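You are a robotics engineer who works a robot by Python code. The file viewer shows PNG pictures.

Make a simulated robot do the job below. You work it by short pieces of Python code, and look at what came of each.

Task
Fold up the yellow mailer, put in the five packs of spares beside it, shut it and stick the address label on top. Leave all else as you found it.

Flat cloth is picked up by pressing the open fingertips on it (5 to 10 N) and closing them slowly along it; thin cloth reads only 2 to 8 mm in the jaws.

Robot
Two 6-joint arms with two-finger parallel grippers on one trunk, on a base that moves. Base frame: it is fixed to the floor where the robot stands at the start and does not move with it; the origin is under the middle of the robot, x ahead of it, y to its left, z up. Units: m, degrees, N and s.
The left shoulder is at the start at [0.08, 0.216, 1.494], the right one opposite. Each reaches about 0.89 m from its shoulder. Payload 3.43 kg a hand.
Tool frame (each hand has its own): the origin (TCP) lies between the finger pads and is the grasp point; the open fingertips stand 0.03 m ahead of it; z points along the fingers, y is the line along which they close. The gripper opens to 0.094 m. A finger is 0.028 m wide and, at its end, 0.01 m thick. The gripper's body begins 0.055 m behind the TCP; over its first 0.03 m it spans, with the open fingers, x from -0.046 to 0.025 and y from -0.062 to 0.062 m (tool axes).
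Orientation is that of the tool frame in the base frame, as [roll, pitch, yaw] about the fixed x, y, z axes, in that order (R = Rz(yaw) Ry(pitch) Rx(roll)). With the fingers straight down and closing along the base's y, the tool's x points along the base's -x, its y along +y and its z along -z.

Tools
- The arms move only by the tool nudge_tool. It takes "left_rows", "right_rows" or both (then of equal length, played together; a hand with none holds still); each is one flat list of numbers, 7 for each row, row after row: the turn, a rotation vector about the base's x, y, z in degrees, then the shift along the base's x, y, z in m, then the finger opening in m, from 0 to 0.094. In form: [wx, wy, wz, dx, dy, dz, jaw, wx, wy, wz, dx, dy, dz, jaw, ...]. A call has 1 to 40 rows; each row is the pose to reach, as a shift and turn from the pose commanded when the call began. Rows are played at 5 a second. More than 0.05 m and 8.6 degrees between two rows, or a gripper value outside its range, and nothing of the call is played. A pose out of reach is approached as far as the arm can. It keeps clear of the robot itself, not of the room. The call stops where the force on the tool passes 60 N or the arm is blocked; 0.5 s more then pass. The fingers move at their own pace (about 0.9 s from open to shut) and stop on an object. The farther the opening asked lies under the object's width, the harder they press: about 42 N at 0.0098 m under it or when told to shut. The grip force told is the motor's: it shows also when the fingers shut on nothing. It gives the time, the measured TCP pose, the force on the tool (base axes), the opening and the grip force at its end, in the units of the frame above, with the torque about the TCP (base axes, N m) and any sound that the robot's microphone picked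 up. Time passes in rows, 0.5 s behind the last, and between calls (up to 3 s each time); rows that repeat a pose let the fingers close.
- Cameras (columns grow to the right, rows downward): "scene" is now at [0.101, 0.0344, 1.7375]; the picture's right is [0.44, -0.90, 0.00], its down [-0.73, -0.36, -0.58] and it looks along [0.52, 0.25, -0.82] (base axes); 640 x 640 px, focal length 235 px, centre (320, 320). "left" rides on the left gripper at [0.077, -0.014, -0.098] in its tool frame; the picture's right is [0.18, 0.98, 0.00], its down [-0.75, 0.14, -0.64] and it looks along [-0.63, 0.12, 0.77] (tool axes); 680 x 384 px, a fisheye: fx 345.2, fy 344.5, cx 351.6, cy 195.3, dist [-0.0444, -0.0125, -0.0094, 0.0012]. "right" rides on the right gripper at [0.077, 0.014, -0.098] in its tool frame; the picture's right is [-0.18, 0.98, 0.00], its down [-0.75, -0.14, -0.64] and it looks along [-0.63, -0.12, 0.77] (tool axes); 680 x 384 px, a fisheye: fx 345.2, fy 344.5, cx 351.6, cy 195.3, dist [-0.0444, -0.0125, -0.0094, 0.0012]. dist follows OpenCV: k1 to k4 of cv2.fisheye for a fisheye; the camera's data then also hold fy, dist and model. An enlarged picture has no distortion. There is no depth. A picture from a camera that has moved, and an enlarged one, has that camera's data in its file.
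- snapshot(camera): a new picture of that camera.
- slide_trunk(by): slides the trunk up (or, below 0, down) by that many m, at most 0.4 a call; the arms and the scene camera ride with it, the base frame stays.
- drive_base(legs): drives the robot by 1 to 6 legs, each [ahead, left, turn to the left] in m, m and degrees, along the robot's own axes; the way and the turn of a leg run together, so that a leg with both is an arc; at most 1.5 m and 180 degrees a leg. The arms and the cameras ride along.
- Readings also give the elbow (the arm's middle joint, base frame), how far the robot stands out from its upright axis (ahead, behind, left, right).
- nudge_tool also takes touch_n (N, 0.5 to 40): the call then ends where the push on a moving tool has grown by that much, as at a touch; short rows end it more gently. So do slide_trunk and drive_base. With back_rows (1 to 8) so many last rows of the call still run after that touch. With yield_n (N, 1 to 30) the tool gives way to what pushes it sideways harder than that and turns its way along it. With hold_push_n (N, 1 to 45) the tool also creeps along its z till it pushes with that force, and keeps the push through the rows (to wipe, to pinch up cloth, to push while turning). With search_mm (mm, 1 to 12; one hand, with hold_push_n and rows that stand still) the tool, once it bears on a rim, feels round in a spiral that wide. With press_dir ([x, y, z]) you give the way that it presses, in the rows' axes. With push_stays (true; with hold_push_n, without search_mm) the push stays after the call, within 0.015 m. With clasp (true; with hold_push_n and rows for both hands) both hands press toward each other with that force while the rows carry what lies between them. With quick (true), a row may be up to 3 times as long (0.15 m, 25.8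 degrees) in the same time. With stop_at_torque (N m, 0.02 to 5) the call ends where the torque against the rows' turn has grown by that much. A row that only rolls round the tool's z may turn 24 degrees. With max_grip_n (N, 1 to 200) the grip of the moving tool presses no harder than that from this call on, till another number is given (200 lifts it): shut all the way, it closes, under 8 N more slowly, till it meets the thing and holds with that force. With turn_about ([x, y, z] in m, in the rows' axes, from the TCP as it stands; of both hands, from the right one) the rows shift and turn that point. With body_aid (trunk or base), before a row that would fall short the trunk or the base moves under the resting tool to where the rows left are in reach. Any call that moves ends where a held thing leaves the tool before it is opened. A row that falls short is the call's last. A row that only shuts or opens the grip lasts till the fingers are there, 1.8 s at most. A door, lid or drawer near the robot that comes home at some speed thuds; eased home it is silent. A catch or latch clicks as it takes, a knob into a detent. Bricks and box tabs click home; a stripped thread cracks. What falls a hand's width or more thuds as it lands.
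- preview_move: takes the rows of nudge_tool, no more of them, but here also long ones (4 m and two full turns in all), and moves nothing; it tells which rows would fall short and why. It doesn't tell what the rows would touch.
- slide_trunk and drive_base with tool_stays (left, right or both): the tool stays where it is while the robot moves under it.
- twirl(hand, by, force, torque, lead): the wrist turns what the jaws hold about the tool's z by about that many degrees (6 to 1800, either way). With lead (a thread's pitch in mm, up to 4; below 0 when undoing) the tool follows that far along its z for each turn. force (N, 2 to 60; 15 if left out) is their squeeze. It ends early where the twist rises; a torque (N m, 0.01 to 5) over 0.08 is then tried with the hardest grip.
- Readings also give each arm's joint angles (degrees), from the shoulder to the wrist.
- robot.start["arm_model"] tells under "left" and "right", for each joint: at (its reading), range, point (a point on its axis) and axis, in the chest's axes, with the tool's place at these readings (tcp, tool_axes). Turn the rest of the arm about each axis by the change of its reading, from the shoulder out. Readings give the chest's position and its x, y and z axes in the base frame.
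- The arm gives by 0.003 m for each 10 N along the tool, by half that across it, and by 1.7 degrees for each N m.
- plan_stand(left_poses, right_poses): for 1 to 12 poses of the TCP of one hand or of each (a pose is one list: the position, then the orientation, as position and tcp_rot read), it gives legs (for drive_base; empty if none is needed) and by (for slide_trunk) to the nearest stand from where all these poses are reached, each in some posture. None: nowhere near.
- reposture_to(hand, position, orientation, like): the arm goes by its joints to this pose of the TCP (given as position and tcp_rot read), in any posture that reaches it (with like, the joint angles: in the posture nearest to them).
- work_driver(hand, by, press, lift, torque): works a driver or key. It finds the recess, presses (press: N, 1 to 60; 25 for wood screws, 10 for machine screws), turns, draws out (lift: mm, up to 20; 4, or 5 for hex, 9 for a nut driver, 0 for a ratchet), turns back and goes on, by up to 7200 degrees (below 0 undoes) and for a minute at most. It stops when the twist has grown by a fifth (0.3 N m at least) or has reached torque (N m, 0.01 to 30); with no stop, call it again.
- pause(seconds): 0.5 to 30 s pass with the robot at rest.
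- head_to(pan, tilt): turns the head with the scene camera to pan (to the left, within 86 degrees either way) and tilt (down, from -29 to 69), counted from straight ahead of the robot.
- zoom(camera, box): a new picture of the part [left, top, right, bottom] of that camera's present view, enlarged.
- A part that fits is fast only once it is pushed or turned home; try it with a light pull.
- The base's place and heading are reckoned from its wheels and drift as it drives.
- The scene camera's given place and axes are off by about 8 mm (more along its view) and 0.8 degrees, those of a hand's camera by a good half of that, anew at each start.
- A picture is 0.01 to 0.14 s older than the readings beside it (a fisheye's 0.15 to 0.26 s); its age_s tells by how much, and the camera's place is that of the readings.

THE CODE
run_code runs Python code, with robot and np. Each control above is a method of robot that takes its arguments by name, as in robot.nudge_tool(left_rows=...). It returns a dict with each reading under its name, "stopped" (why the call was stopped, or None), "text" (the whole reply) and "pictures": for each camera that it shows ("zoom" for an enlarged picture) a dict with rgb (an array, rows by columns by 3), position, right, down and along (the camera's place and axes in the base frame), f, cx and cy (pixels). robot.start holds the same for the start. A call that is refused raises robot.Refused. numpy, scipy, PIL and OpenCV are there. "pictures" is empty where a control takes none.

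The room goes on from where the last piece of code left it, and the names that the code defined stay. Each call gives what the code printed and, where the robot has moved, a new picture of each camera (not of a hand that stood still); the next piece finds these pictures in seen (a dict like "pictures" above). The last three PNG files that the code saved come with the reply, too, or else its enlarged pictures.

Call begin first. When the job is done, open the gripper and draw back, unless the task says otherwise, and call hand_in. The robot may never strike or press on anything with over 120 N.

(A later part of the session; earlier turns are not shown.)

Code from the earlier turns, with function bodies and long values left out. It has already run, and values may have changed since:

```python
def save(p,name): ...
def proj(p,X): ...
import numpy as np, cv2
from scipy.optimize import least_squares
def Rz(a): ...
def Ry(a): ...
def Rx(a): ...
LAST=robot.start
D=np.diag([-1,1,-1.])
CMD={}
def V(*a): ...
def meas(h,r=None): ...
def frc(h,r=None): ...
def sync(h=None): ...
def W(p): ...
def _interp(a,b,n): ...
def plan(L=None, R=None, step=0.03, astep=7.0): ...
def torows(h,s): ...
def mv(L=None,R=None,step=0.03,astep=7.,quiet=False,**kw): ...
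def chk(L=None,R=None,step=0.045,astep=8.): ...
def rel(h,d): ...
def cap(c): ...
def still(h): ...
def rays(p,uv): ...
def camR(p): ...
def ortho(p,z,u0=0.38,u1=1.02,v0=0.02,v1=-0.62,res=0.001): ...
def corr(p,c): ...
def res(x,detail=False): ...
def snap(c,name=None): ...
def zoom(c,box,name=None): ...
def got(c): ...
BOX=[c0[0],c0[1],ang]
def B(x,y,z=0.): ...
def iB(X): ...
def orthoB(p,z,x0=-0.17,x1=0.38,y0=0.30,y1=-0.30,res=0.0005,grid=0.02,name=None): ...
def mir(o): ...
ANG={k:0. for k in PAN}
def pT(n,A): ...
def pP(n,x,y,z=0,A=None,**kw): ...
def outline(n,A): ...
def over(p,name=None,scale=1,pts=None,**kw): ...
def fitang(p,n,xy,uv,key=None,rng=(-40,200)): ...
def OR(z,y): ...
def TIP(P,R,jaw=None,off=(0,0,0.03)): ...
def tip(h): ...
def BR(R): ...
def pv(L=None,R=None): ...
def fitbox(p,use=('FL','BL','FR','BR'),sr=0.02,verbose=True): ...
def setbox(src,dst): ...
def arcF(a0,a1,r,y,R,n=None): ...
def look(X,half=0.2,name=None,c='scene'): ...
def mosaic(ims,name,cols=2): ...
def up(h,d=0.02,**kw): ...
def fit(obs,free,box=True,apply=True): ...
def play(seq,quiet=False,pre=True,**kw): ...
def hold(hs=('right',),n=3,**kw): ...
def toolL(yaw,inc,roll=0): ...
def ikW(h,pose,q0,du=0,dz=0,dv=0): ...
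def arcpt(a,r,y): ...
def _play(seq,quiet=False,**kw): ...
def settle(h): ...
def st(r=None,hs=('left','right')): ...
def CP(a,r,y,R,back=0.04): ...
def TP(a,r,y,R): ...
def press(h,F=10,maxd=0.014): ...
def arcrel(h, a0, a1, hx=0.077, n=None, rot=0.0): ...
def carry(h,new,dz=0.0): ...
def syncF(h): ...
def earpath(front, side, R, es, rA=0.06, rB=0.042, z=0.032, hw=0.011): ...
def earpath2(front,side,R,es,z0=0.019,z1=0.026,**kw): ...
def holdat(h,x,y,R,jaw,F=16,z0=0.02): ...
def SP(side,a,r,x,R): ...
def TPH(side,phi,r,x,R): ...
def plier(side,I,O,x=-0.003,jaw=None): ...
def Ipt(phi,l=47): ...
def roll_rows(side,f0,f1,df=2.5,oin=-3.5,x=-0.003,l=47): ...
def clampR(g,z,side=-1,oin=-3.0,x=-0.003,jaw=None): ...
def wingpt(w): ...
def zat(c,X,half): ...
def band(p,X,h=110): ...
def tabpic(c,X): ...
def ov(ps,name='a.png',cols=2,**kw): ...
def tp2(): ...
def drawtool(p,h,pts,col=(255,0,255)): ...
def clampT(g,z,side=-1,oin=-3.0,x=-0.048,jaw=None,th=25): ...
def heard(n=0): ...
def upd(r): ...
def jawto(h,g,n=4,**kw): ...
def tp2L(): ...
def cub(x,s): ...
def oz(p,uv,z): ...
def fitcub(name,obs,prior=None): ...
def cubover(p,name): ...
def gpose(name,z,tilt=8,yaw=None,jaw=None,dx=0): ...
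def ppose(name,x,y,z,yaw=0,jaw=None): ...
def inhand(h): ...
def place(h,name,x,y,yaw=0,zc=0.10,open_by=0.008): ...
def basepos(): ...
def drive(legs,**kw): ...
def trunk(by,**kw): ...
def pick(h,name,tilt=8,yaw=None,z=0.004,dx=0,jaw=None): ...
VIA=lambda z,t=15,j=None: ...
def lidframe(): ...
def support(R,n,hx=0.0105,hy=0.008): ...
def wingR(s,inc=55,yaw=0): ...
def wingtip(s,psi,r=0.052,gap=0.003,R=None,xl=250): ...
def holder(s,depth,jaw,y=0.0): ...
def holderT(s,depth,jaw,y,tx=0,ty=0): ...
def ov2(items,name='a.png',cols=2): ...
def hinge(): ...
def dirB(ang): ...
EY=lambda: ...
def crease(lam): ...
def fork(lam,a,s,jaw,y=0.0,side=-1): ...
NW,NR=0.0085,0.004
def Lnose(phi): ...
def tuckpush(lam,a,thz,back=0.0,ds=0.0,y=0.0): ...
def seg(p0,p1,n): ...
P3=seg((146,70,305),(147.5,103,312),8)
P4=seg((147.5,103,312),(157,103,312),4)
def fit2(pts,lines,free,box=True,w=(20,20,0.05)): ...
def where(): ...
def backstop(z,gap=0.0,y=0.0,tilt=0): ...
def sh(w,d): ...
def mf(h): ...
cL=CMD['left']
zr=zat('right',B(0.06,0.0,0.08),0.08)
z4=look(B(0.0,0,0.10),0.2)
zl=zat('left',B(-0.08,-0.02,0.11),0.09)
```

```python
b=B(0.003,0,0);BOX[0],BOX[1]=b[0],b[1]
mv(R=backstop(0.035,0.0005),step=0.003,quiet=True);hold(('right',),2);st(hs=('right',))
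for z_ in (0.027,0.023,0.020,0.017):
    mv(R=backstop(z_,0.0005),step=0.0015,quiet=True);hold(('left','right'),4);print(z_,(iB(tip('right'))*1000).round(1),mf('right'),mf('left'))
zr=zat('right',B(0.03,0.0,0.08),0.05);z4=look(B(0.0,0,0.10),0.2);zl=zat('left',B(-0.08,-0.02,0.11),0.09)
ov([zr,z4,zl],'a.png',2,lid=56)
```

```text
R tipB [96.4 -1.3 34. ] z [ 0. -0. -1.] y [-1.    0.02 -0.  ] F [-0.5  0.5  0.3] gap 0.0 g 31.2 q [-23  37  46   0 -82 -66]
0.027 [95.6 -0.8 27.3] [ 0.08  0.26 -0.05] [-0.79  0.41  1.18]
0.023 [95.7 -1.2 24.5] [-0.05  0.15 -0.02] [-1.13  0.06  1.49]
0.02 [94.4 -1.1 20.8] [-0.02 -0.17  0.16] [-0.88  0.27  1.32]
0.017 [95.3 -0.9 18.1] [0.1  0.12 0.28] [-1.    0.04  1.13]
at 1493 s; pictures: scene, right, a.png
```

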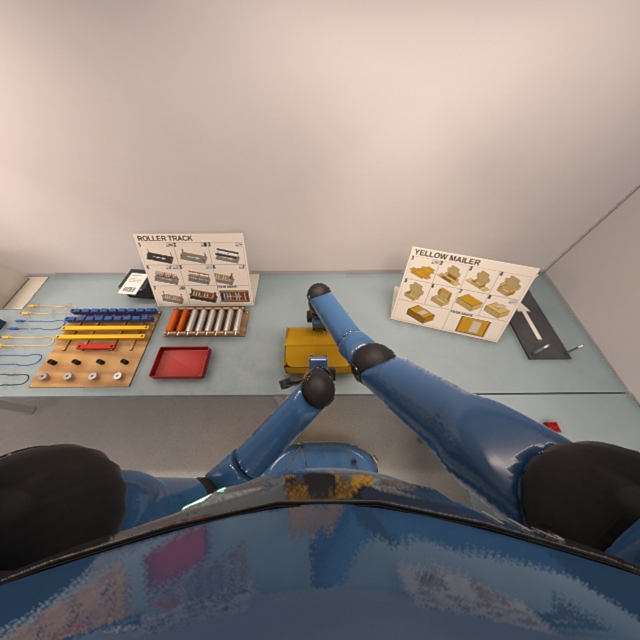

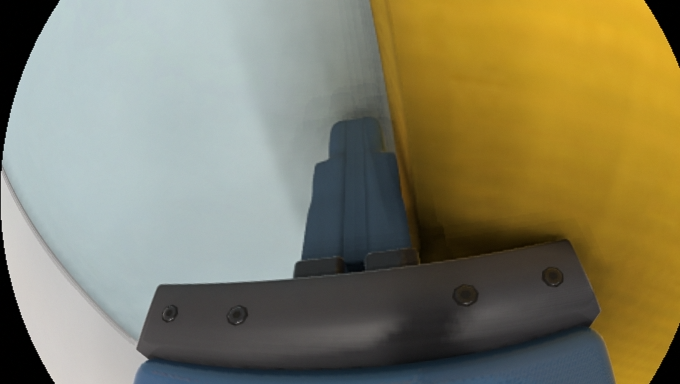

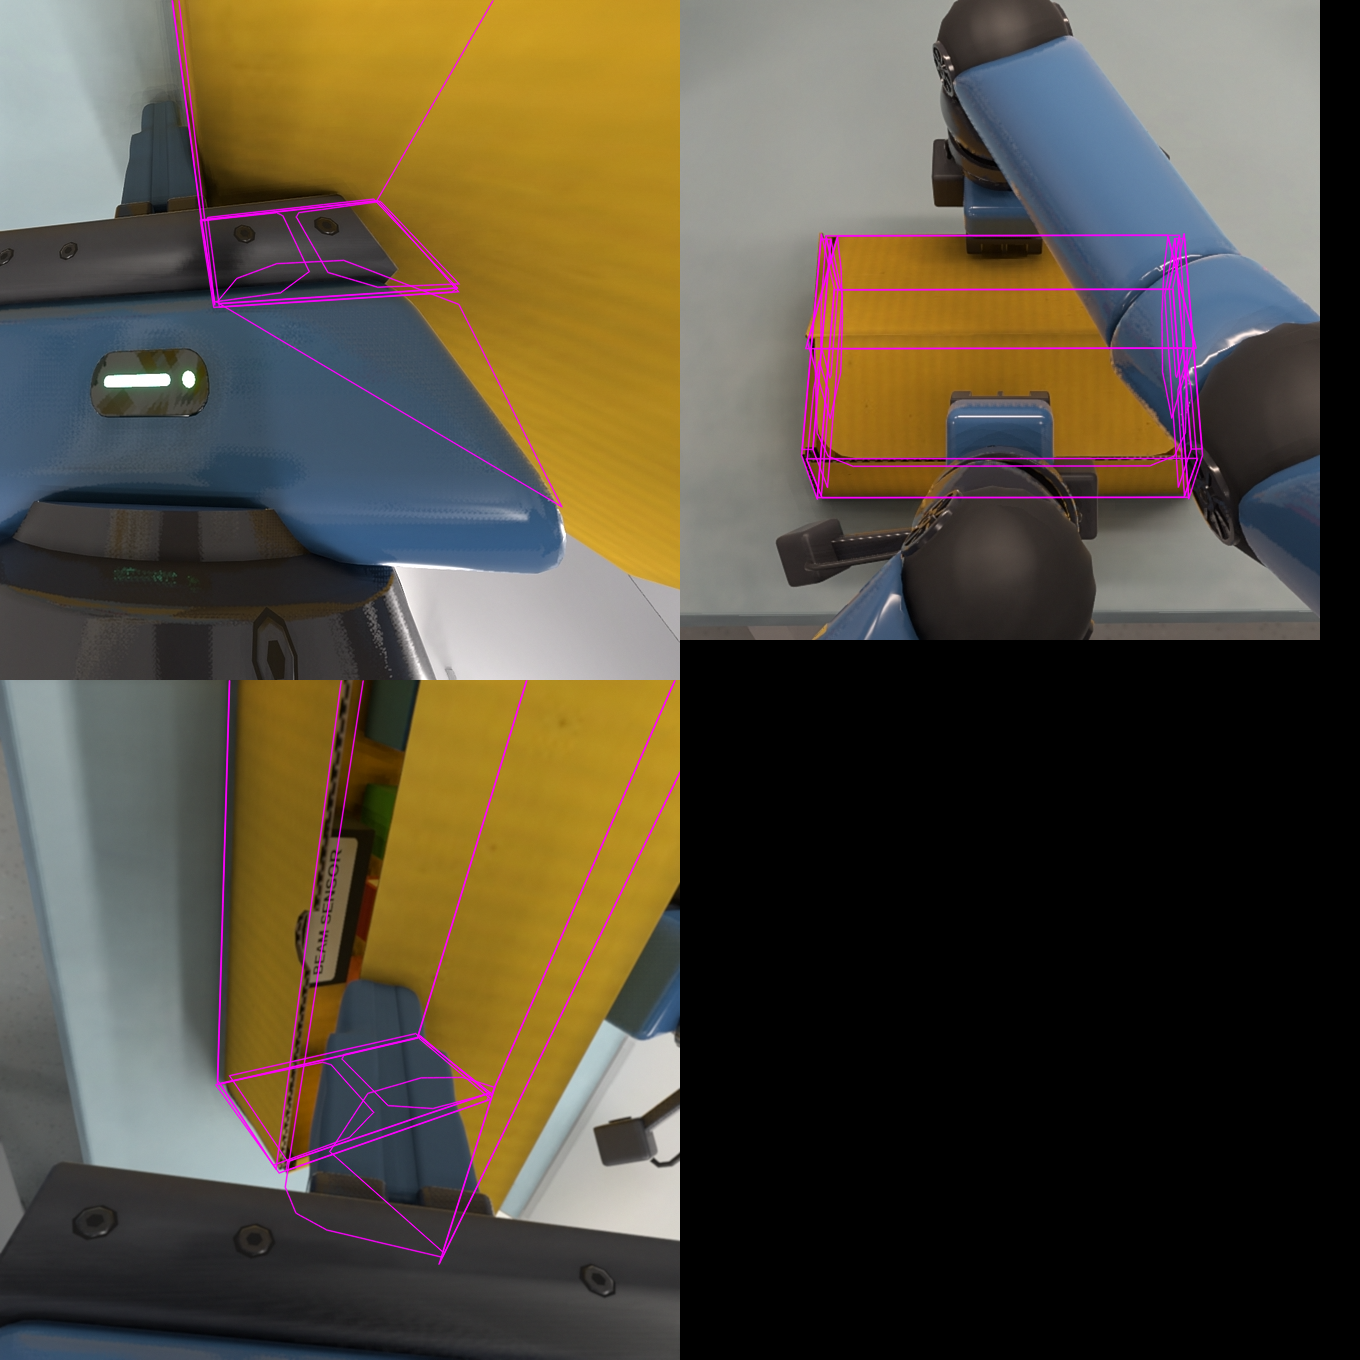

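```python
for z_ in (0.015,0.013,0.011,0.009):
    mv(R=backstop(z_,0.0),step=0.001,quiet=True);hold(('left','right'),5);print(z_,(iB(tip('right'))*1000).round(1),mf('right'),mf('left'))
    if mf('right')[2]>3.5: break
z4=look(B(0.0,0,0.10),0.2);zl=zat('left',B(-0.08,-0.02,0.11),0.09)
ov([z4,zl],'a.png',2,lid=56)
```

```text
0.015 [94.3 -0.1 17.9] [ 1.14 -0.93  3.61] [-1.53  0.28  0.17]
at 1495 s; pictures: scene, a.png
```

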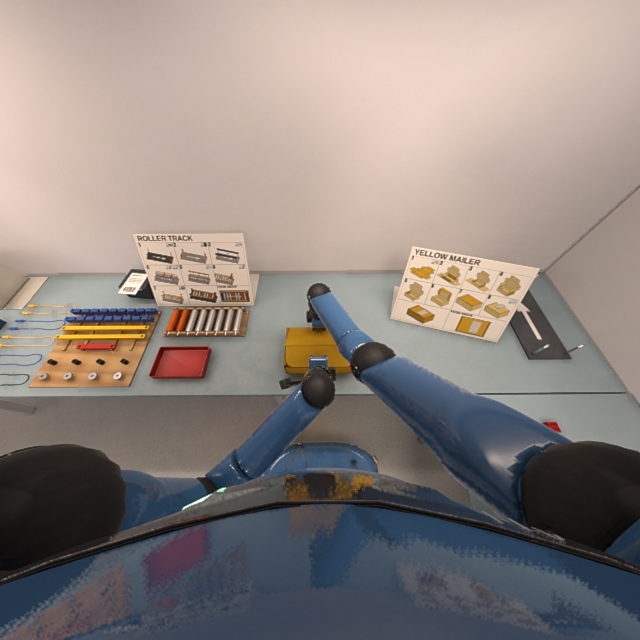

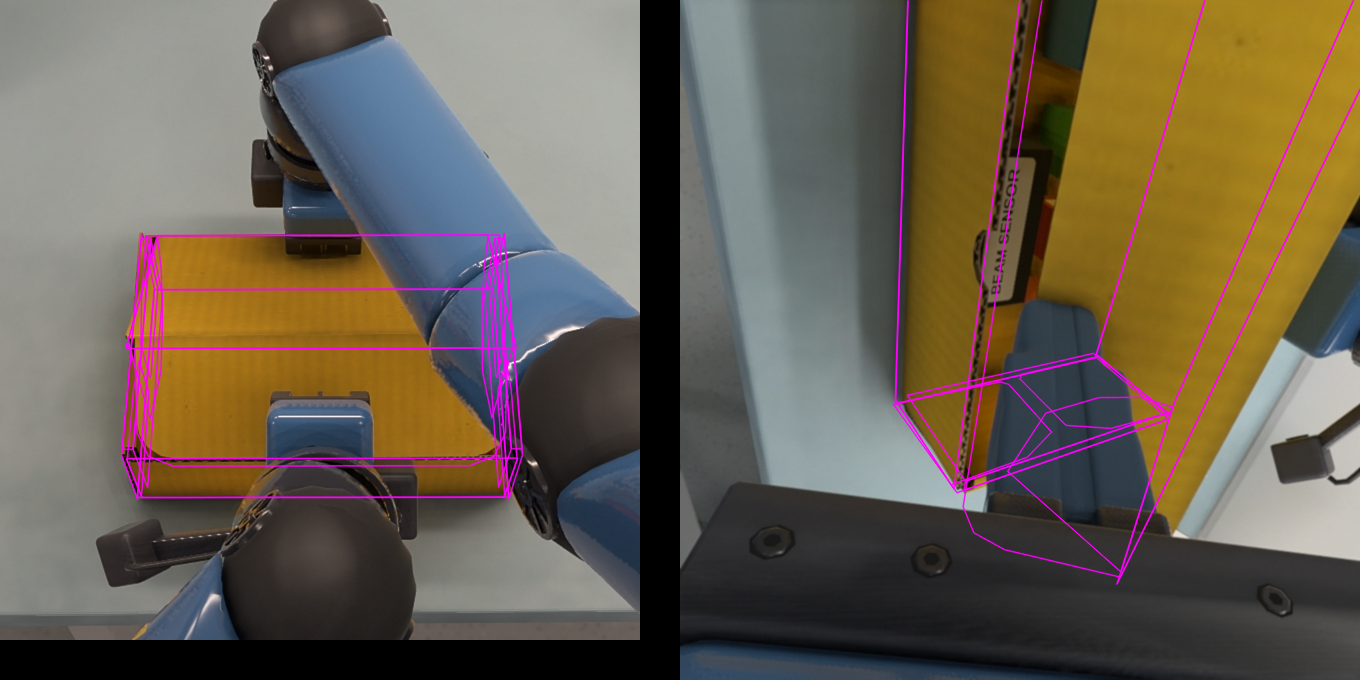

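```python
mv(L=(rel('left',0.03*dirB(125)),None),step=0.004,quiet=True);hold(('left','right'),4);print((iB(tip('right'))*1000).round(1),mf('right'),mf('left'))
mv(R=backstop(0.011,0.0),step=0.001,quiet=True);hold(('left','right'),6);print((iB(tip('right'))*1000).round(1),mf('right'),mf('left'))
z4=look(B(0.0,0,0.10),0.2);zl=zat('left',B(-0.08,-0.02,0.11),0.09)
ov([z4,zl],'a.png',2,lid=56,tuck=60)
```

```text
[94.2 -0.2 17.7] [0.78 0.09 2.98] [ 0.06  0.07 -0.15]
[95.5 -1.1 13. ] [ 0.34 -0.29  5.01] [ 0.04 -0.36 -0.25]
at 1500 s; pictures: scene, right, left, a.png
```

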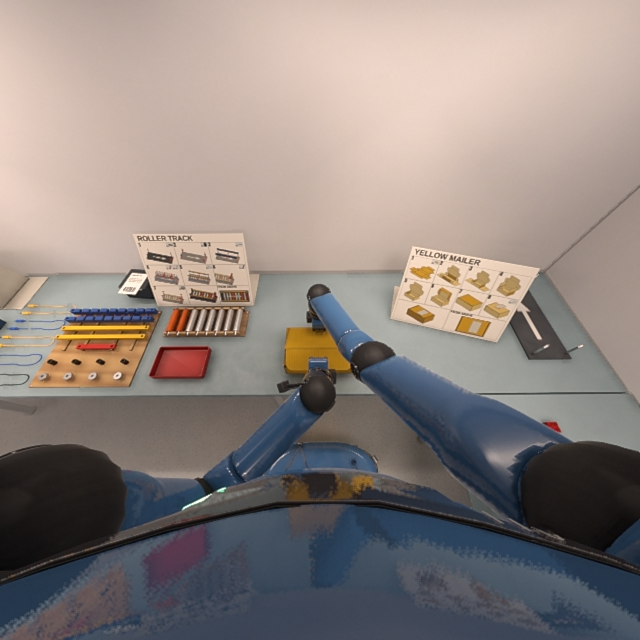

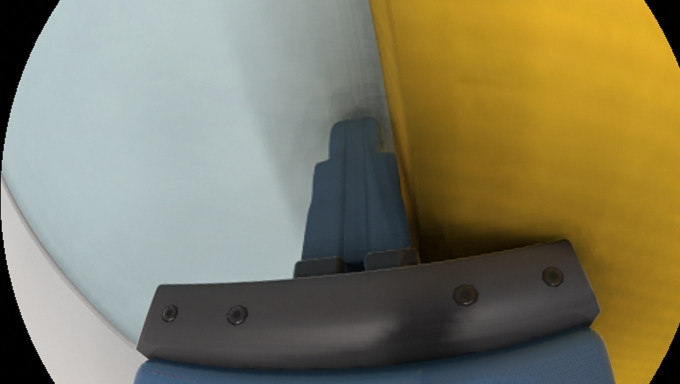

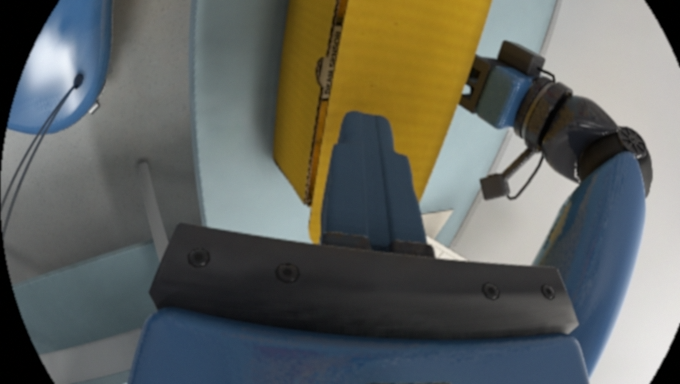

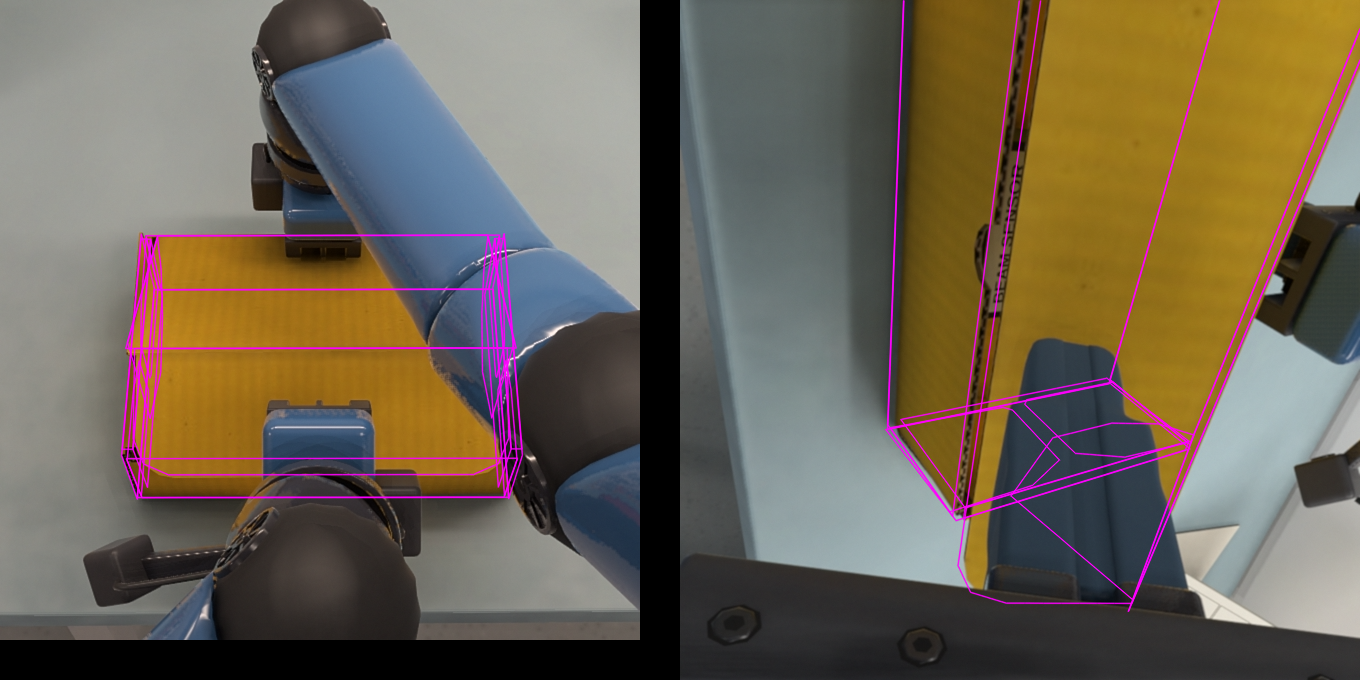

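```python
ANG.update(lid=56,tuck=60)
def tuckpush2(lam,a,thz,s,back=0.0):
    phi=lam+a+90-thz;d=dirB(lam+a);nin=dirB(lam+a+90)
    c=crease(lam)+s*d-(0.0035+back)*nin
    sup=dirB(thz+90)*(NW-NR)*np.tanh(phi/8)-dirB(thz)*NR+NR*nin
    z=dirB(thz);x=EY();R=np.c_[x,np.cross(z,x),z]
    return TIP(c-sup,R,0.0)
def backstop2(z,tilt=0.0):
    R=BR(Ry(-tilt)@Rz(90)@D);piv=B(0.0955,0,0.077)
    return TIP(piv+R[:,2]*(0.077-z),R,0.0)
mv(L=[tuckpush2(146,60,305,0.052,back=0.012),tuckpush2(146,60,305,0.052)],step=0.006,quiet=True)
mv(L=[tuckpush2(146,a,th,s) for a,th,s in ((65,305,0.049),(70,306,0.046),(75,307,0.044),(80,308,0.043))],step=0.003,quiet=True);hold(('left','right'),3)
print((iB(tip('right'))*1000).round(1),mf('right'),mf('left'))
ANG['tuck']=80;where()
z4=look(B(0.0,0,0.10),0.2);zl=zat('left',B(-0.08,-0.02,0.10),0.07)
ov([z4,zl],'a.png',2)
```

```text
[94.3 -0.2 12.6] [ 0.85 -0.12  2.97] [-2.92 -0.34  0.58]
lam 146 a 80 finger s 48.3 off 4.3 flap tip [-96.   -0.  110.5] front top [-79.8  -0.   76.9]
at 1505 s; pictures: scene, left, a.png
```

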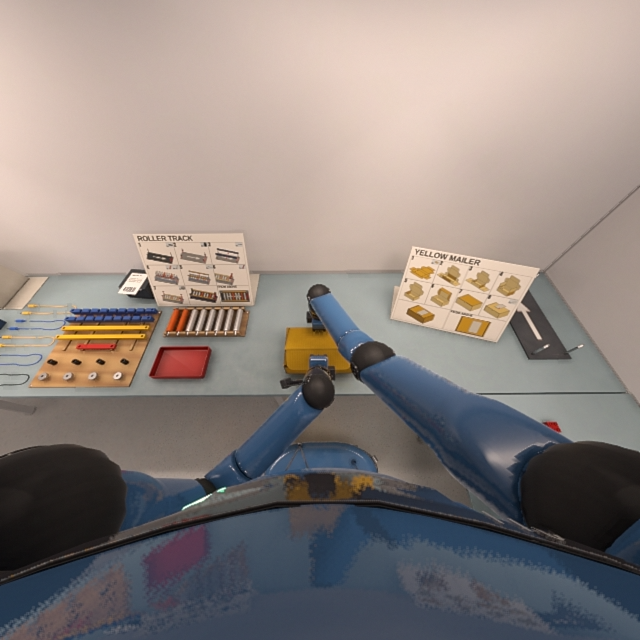

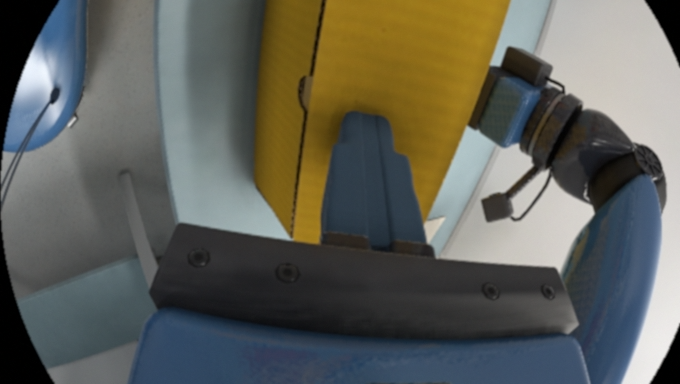

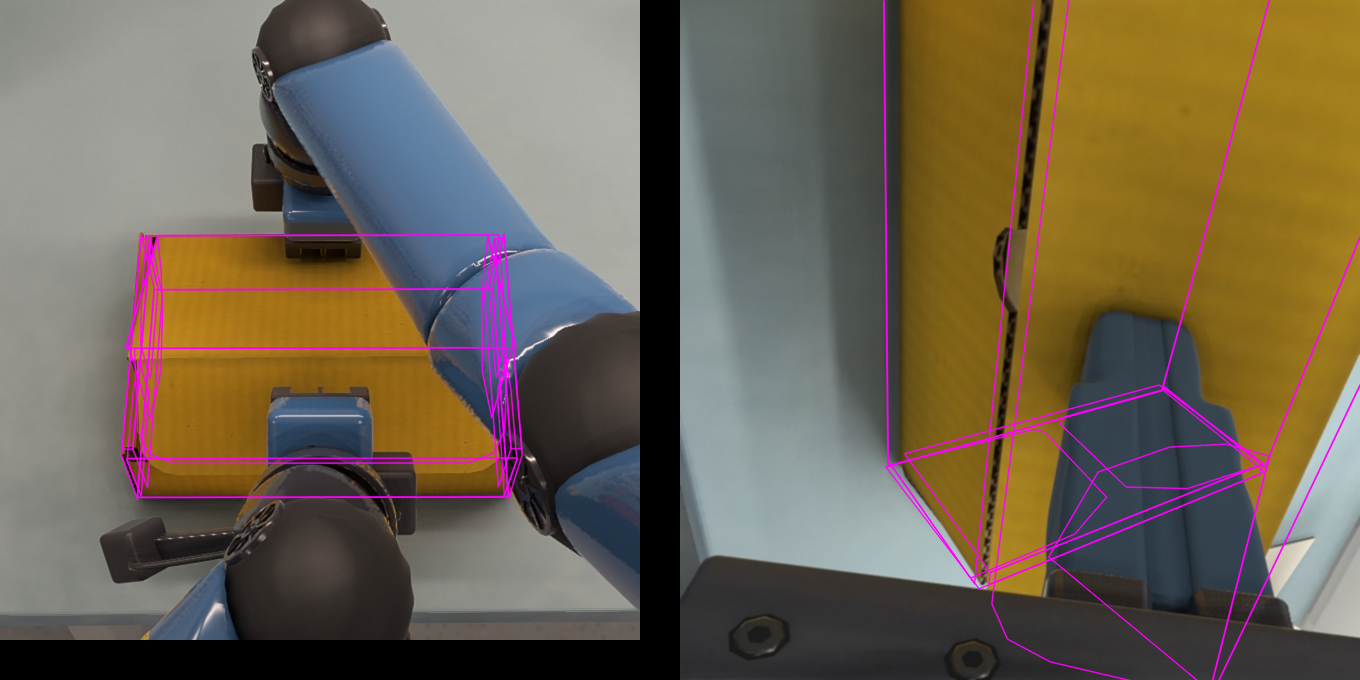

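```python
save(look(B(-0.06,0.10,0.10),0.07),'b.png')
fit2([(z4,'lid',(302,110),(129,357)),(z4,'F',(-152,118),(124,458))],
 [(z4,'lid',(302,80),(302,-80),(400,356)),(z4,'tuck',(370.5,80),(370.5,-80),(200,474)),(z4,'tuck',(370.5,80),(370.5,-80),(450,474)),
  (zl,'tuck',(370.5,60),(370.5,-20),(372,0)),(zl,'tuck',(370.5,60),(370.5,-20),(335,400)),(zl,'F',(-152,60),(-152,-20),(365,0)),(zl,'F',(-152,60),(-152,-20),(325,400)),
  (zl,'F',(-77,60),(-77,-20),(226,0)),(zl,'F',(-77,60),(-77,-20),(226,400))],['lid','tuck','F'])
where();ov([z4,zl],'a.png',2)
```

```text
BOX [ 0.6505 -0.2916  0.2249] {'lid': 60.5, 'tuck': 46.8, 'F': 85.3} res [-2. -0.  2. -3.  3. -4. -0.  2. -3. -1. -0. -1.  2.]
lam 150.5 a 46.8 finger s 42.2 off -9.6 flap tip [-120.4   -0.   130.1] front top [-83.2   0.   76.7]
at 1505 s; pictures: b.png, a.png
```

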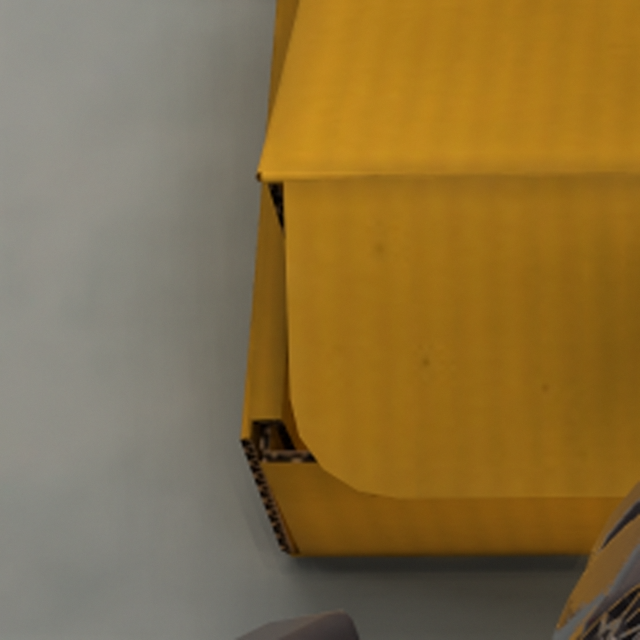

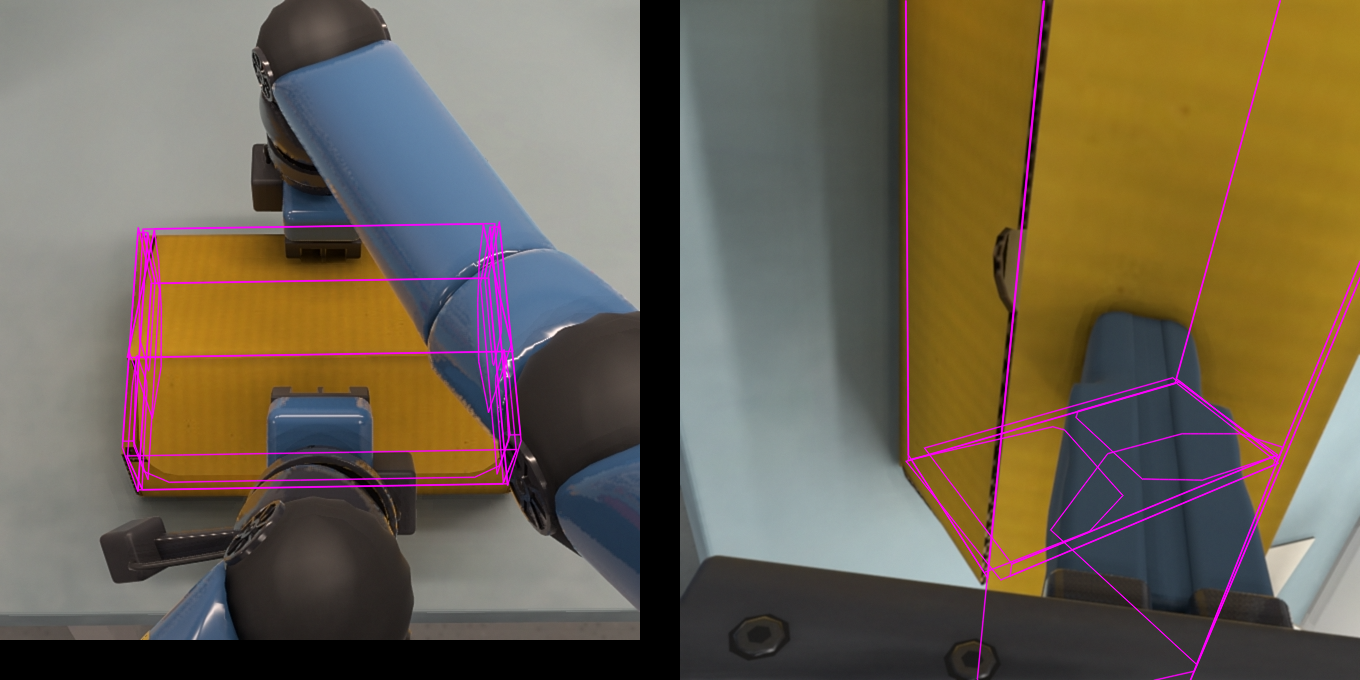

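```python
BOX[:]=[0.6434,-0.2927,-0.685];ANG.update(lid=58,tuck=77,F=87.9)
def fit3(pts,lines,free,contact=True,w=(1500,1500,5)):
    b0=list(BOX);A0=dict(ANG)
    def f(x):
        BOX[:]=x[:3];ANG.update(zip(free,x[3:]));r=[]
        for p,n,xy,uv in pts: r+=list(proj(p,pP(n,*xy))[0]-uv)
        for p,n,xa,xb,uv in lines:
            a=proj(p,pP(n,*xa))[0];b=proj(p,pP(n,*xb))[0];t=(b-a)/np.linalg.norm(b-a);e=np.array(uv)-a;r.append((t[0]*e[1]-t[1]*e[0])*(0.4 if p['rgb'].shape[0]==680 else 1))
        if contact:
            lam=ANG['Bk']+ANG['lid'];n_=dirB(lam+ANG['tuck']+90);p,R=meas('left');t=p+0.03*R[:,2]
            sup=max(((sg*(NW-NR)*R[:,1]-NR*R[:,2])@n_) for sg in(-1,1))+NR
            r.append((-(t-crease(lam))@n_-sup-0.0035)*3000)
        return np.r_[r,(x[:3]-b0)*np.array(w)]
    s=least_squares(f,np.r_[b0,[ANG[k] for k in free]],x_scale=np.r_[0.001,0.001,0.5,np.ones(len(free))])
    r=f(s.x)[:-3];print('BOX',np.round(BOX,4),dict(zip(free,s.x[3:].round(1).tolist())),'res',r.round(0))
fit3([(z4,'lid',(302,110),(129,357)),(z4,'F',(-152,118),(124,458))],
 [(z4,'lid',(302,80),(302,-80),(400,356)),(z4,'lid',(152,80),(152,-80),(200,236)),(z4,'F',(-77,80),(-77,-80),(200,496)),(z4,'F',(-77,80),(-77,-80),(460,496)),(z4,'tuck',(370.5,80),(370.5,-80),(200,474)),(z4,'tuck',(370.5,80),(370.5,-80),(450,474)),
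  (zl,'tuck',(370.5,60),(370.5,-20),(372,0)),(zl,'tuck',(370.5,60),(370.5,-20),(335,400)),(zl,'F',(-152,60),(-152,-20),(365,0)),(zl,'F',(-152,60),(-152,-20),(325,400))],['lid','tuck','F'])
where();ov([z4,zl],'a.png',2)
```

```text
BOX [ 0.6437 -0.2929 -0.5744] {'lid': 58.0, 'tuck': 75.1, 'F': 89.2} res [-3. -1.  3. -3.  1.  1. -1.  0.  4.  5. -3. -6. -1. -2. -2.]
lam 148.0 a 75.1 finger s 43.5 off 3.3 flap tip [-101.3   -0.   108.6] front top [-78.   0.  77.]
at 1505 s; pictures: a.png
```

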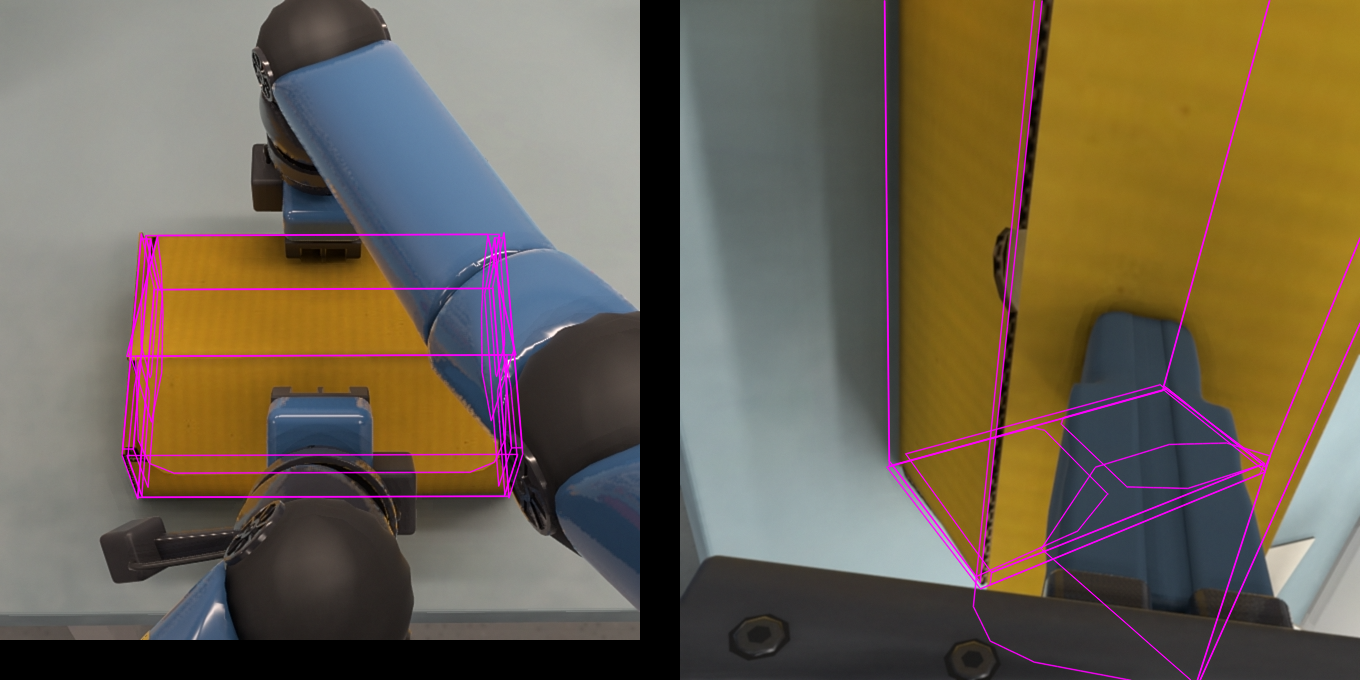

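```python
mv(L=[tuckpush2(148,a,th,s) for a,th,s in ((80,309,0.039),(85,310,0.039),(89,311,0.039),(93,312,0.039))],step=0.003,quiet=True);hold(('left','right'),2)
print((iB(tip('right'))*1000).round(1),mf('right'),mf('left'))
ANG['tuck']=91;where()
z4=look(B(0.0,0,0.10),0.2);zl=zat('left',B(-0.08,-0.02,0.10),0.07);z5=look(B(-0.06,0.10,0.10),0.07)
ov([z4,zl,z5],'a.png',2)
```

```text
[94.3 -0.8 12.1] [2.99 0.62 2.34] [-4.01  1.27  1.7 ]
lam 148.0 a 91 finger s 46.8 off 4.5 flap tip [-86.3  -0.   96.5] front top [-78.   0.  77.]
at 1507 s; pictures: scene, left, a.png
```

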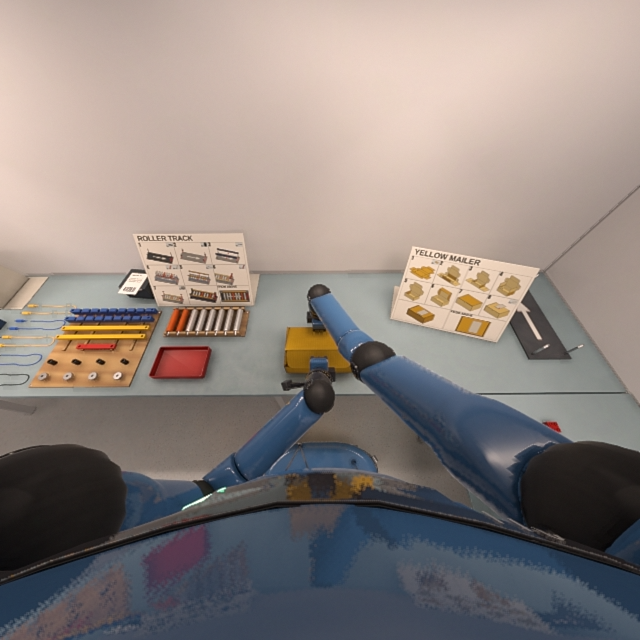

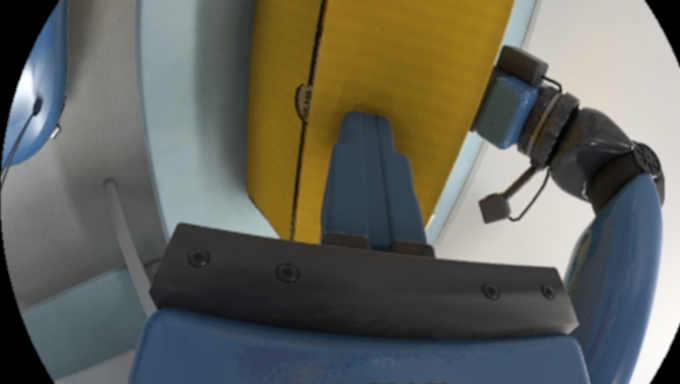

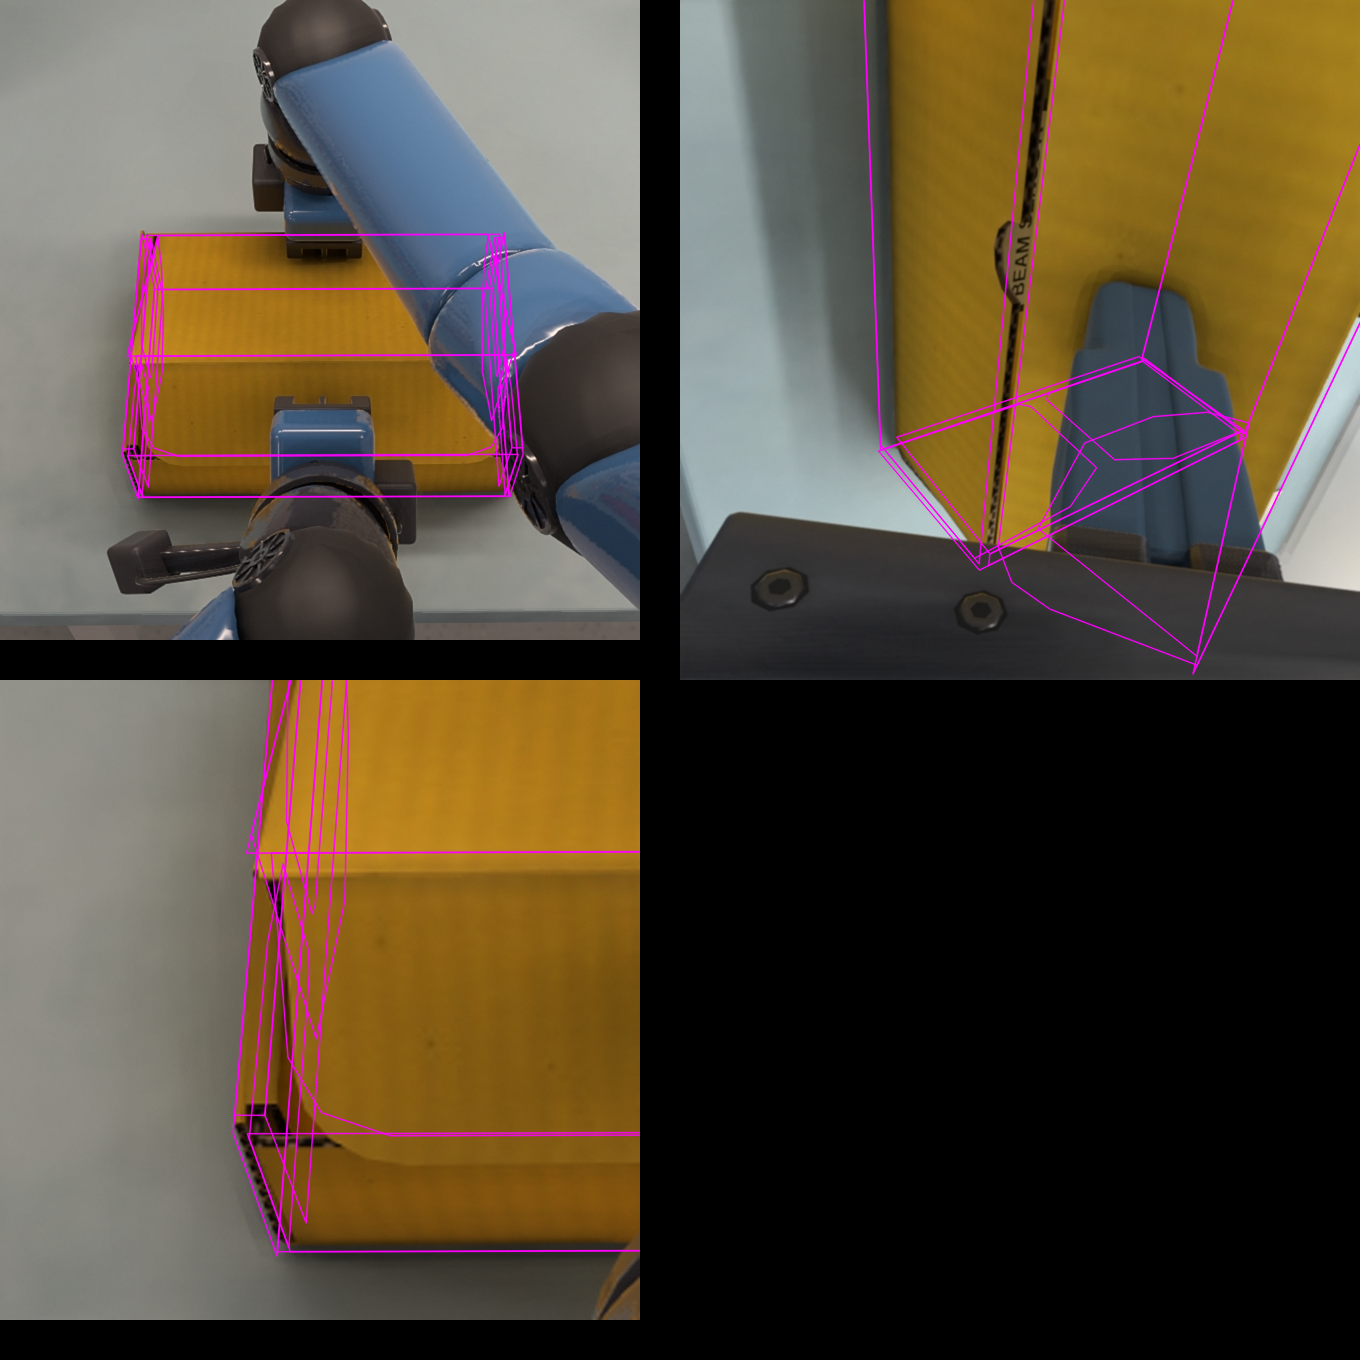

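```python
fit3([(z5,'lid',(302,110),(256,193))],
 [(z4,'lid',(302,80),(302,-80),(400,359)),(z4,'lid',(152,80),(152,-80),(200,234)),(z5,'F',(-77,80),(-77,-80),(450,563)),(z5,'F',(-152,80),(-152,-80),(300,460)),(z4,'F',(-77,80),(-77,-80),(460,494)),(z5,'tuck',(370.5,80),(370.5,-80),(450,484)),(z4,'tuck',(370.5,80),(370.5,-80),(450,463)),
  (zl,'tuck',(370.5,60),(370.5,-20),(378,0)),(zl,'tuck',(370.5,60),(370.5,-20),(336,400)),(zl,'F',(-152,60),(-152,-20),(368,0)),(zl,'F',(-152,60),(-152,-20),(326,400))],['lid','tuck','F'],w=(500,1500,5))
where();ov([z4,zl,z5],'a.png',2)
for lam,a in ((150,95),(150,100),(150,103),(151,103),(153,103),(157,103)):
    print(lam,a,(iB(crease(lam)+0.0685*dirB(lam+a))*1000).round(1))
```

```text
BOX [ 0.6464 -0.2936  0.1977] {'lid': 60.3, 'tuck': 84.3, 'F': 87.7} res [-0. -1.  1.  1. -1.  3.  4.  4.  3. -8. -6. -6. -3. -4.]
lam 150.3 a 84.3 finger s 42.6 off 3.4 flap tip [-93.9  -0.   94.4] front top [-80.   -0.   76.9]
150 95 [-81.9  -0.   89.9]
150 100 [-76.3  -0.   87.6]
150 103 [-72.9  -0.   86.5]
151 103 [-73.1  -0.   83.9]
153 103 [-73.2  -0.   78.6]
157 103 [-73.   -0.   68.2]
at 1507 s; pictures: a.png
```

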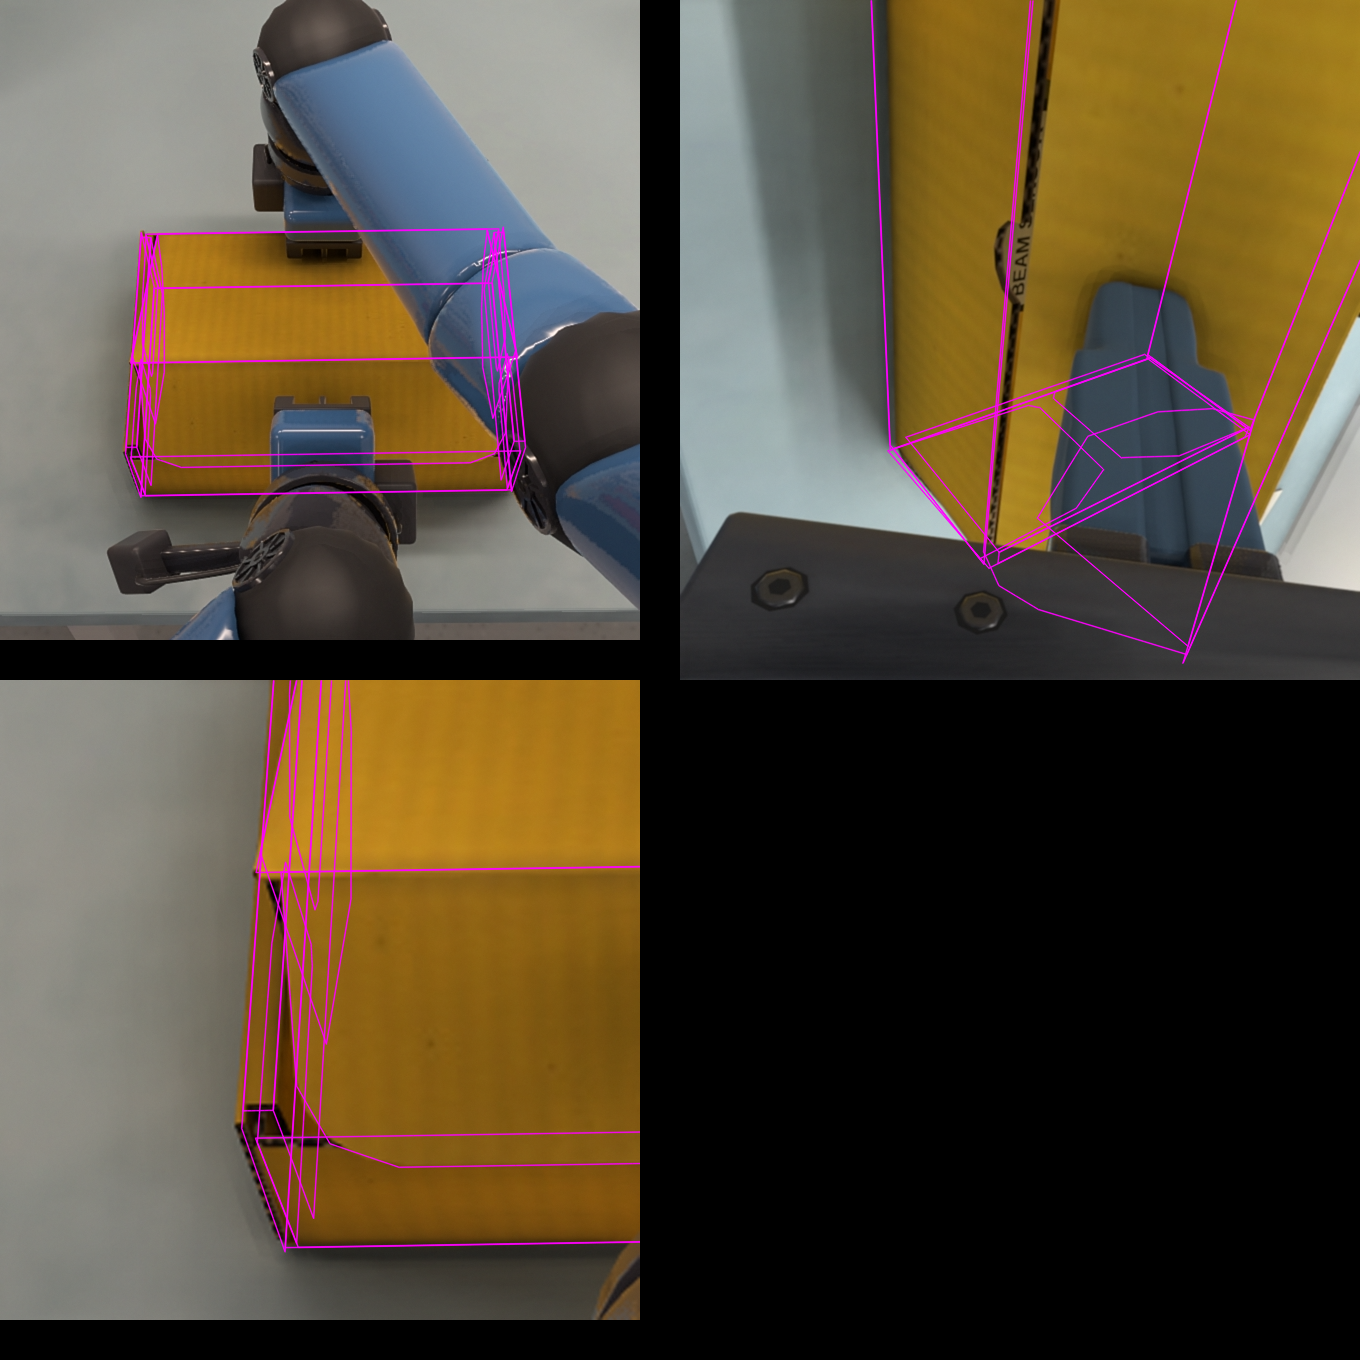

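```python
BOX[2]=-0.55;BOX[0]=0.6458;BOX[1]=-0.293
cur=tuckpush2(150.2,85,312,0.0365);off=CMD['left'][0]-cur[0];print('off',(off*1000).round(1))
def Bp(lam,a,s,th=313):
    p,R,j=tuckpush2(lam,a,th,s);return (p+off,R,j)
def Amove(dz,tilt,c):
    p,R=c;t=p+0.03*R[:,2];piv=t+V(0,0,0.065);Q=BR(Ry(-tilt))@Rz(-BOX[2])
    return TIP(piv+Q@(t-piv)+V(0,0,-dz),Q@R,0.0)
cA=CMD['right']
mv(L=[Bp(150,a,s) for a,s in ((90,0.0362),(95,0.036),(100,0.0357),(104,0.0355))],step=0.004,quiet=True)
print(mf('right') if 'right_mean force' in LAST else frc('right'),frc('left'))
z5a=look(B(-0.06,0.10,0.10),0.07);zla=zat('left',B(-0.08,-0.02,0.09),0.06)
n=5
mv(L=[Bp(150+8*k/n,104,0.0355) for k in range(1,n+1)],R=[Amove(0.005*k/n,2.5*k/n,cA) for k in range(1,n+1)],step=0.005,quiet=True)
st()
z5=look(B(-0.06,0.10,0.10),0.07);zl=zat('left',B(-0.08,-0.02,0.09),0.06)
mosaic([z5a['rgb'],zla['rgb'],z5['rgb'],zl['rgb']],'a.png',2)
```

```text
off [ 2.2  0.1 -0. ]
[ 3.2285 -0.432   2.8   ] [-5.3532 -0.7705  2.9   ]
L tipB [-73.5  -0.8  94.5] z [ 0.68 -0.   -0.73] y [ 0.73 -0.01  0.68] F [-4.5 -0.5  1.3] gap 0.0 g 28.8 q [-48 -12 111 -32 -70 -38]
R tipB [96.4 -0.4  9.9] z [ 0.04 -0.   -1.  ] y [-1.    0.01 -0.04] F [1.  0.5 4.6] gap 0.0 g 31.0 q [-24  38  40  -1 -75 -66]
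at 1509 s; pictures: scene, right, left, a.png
```

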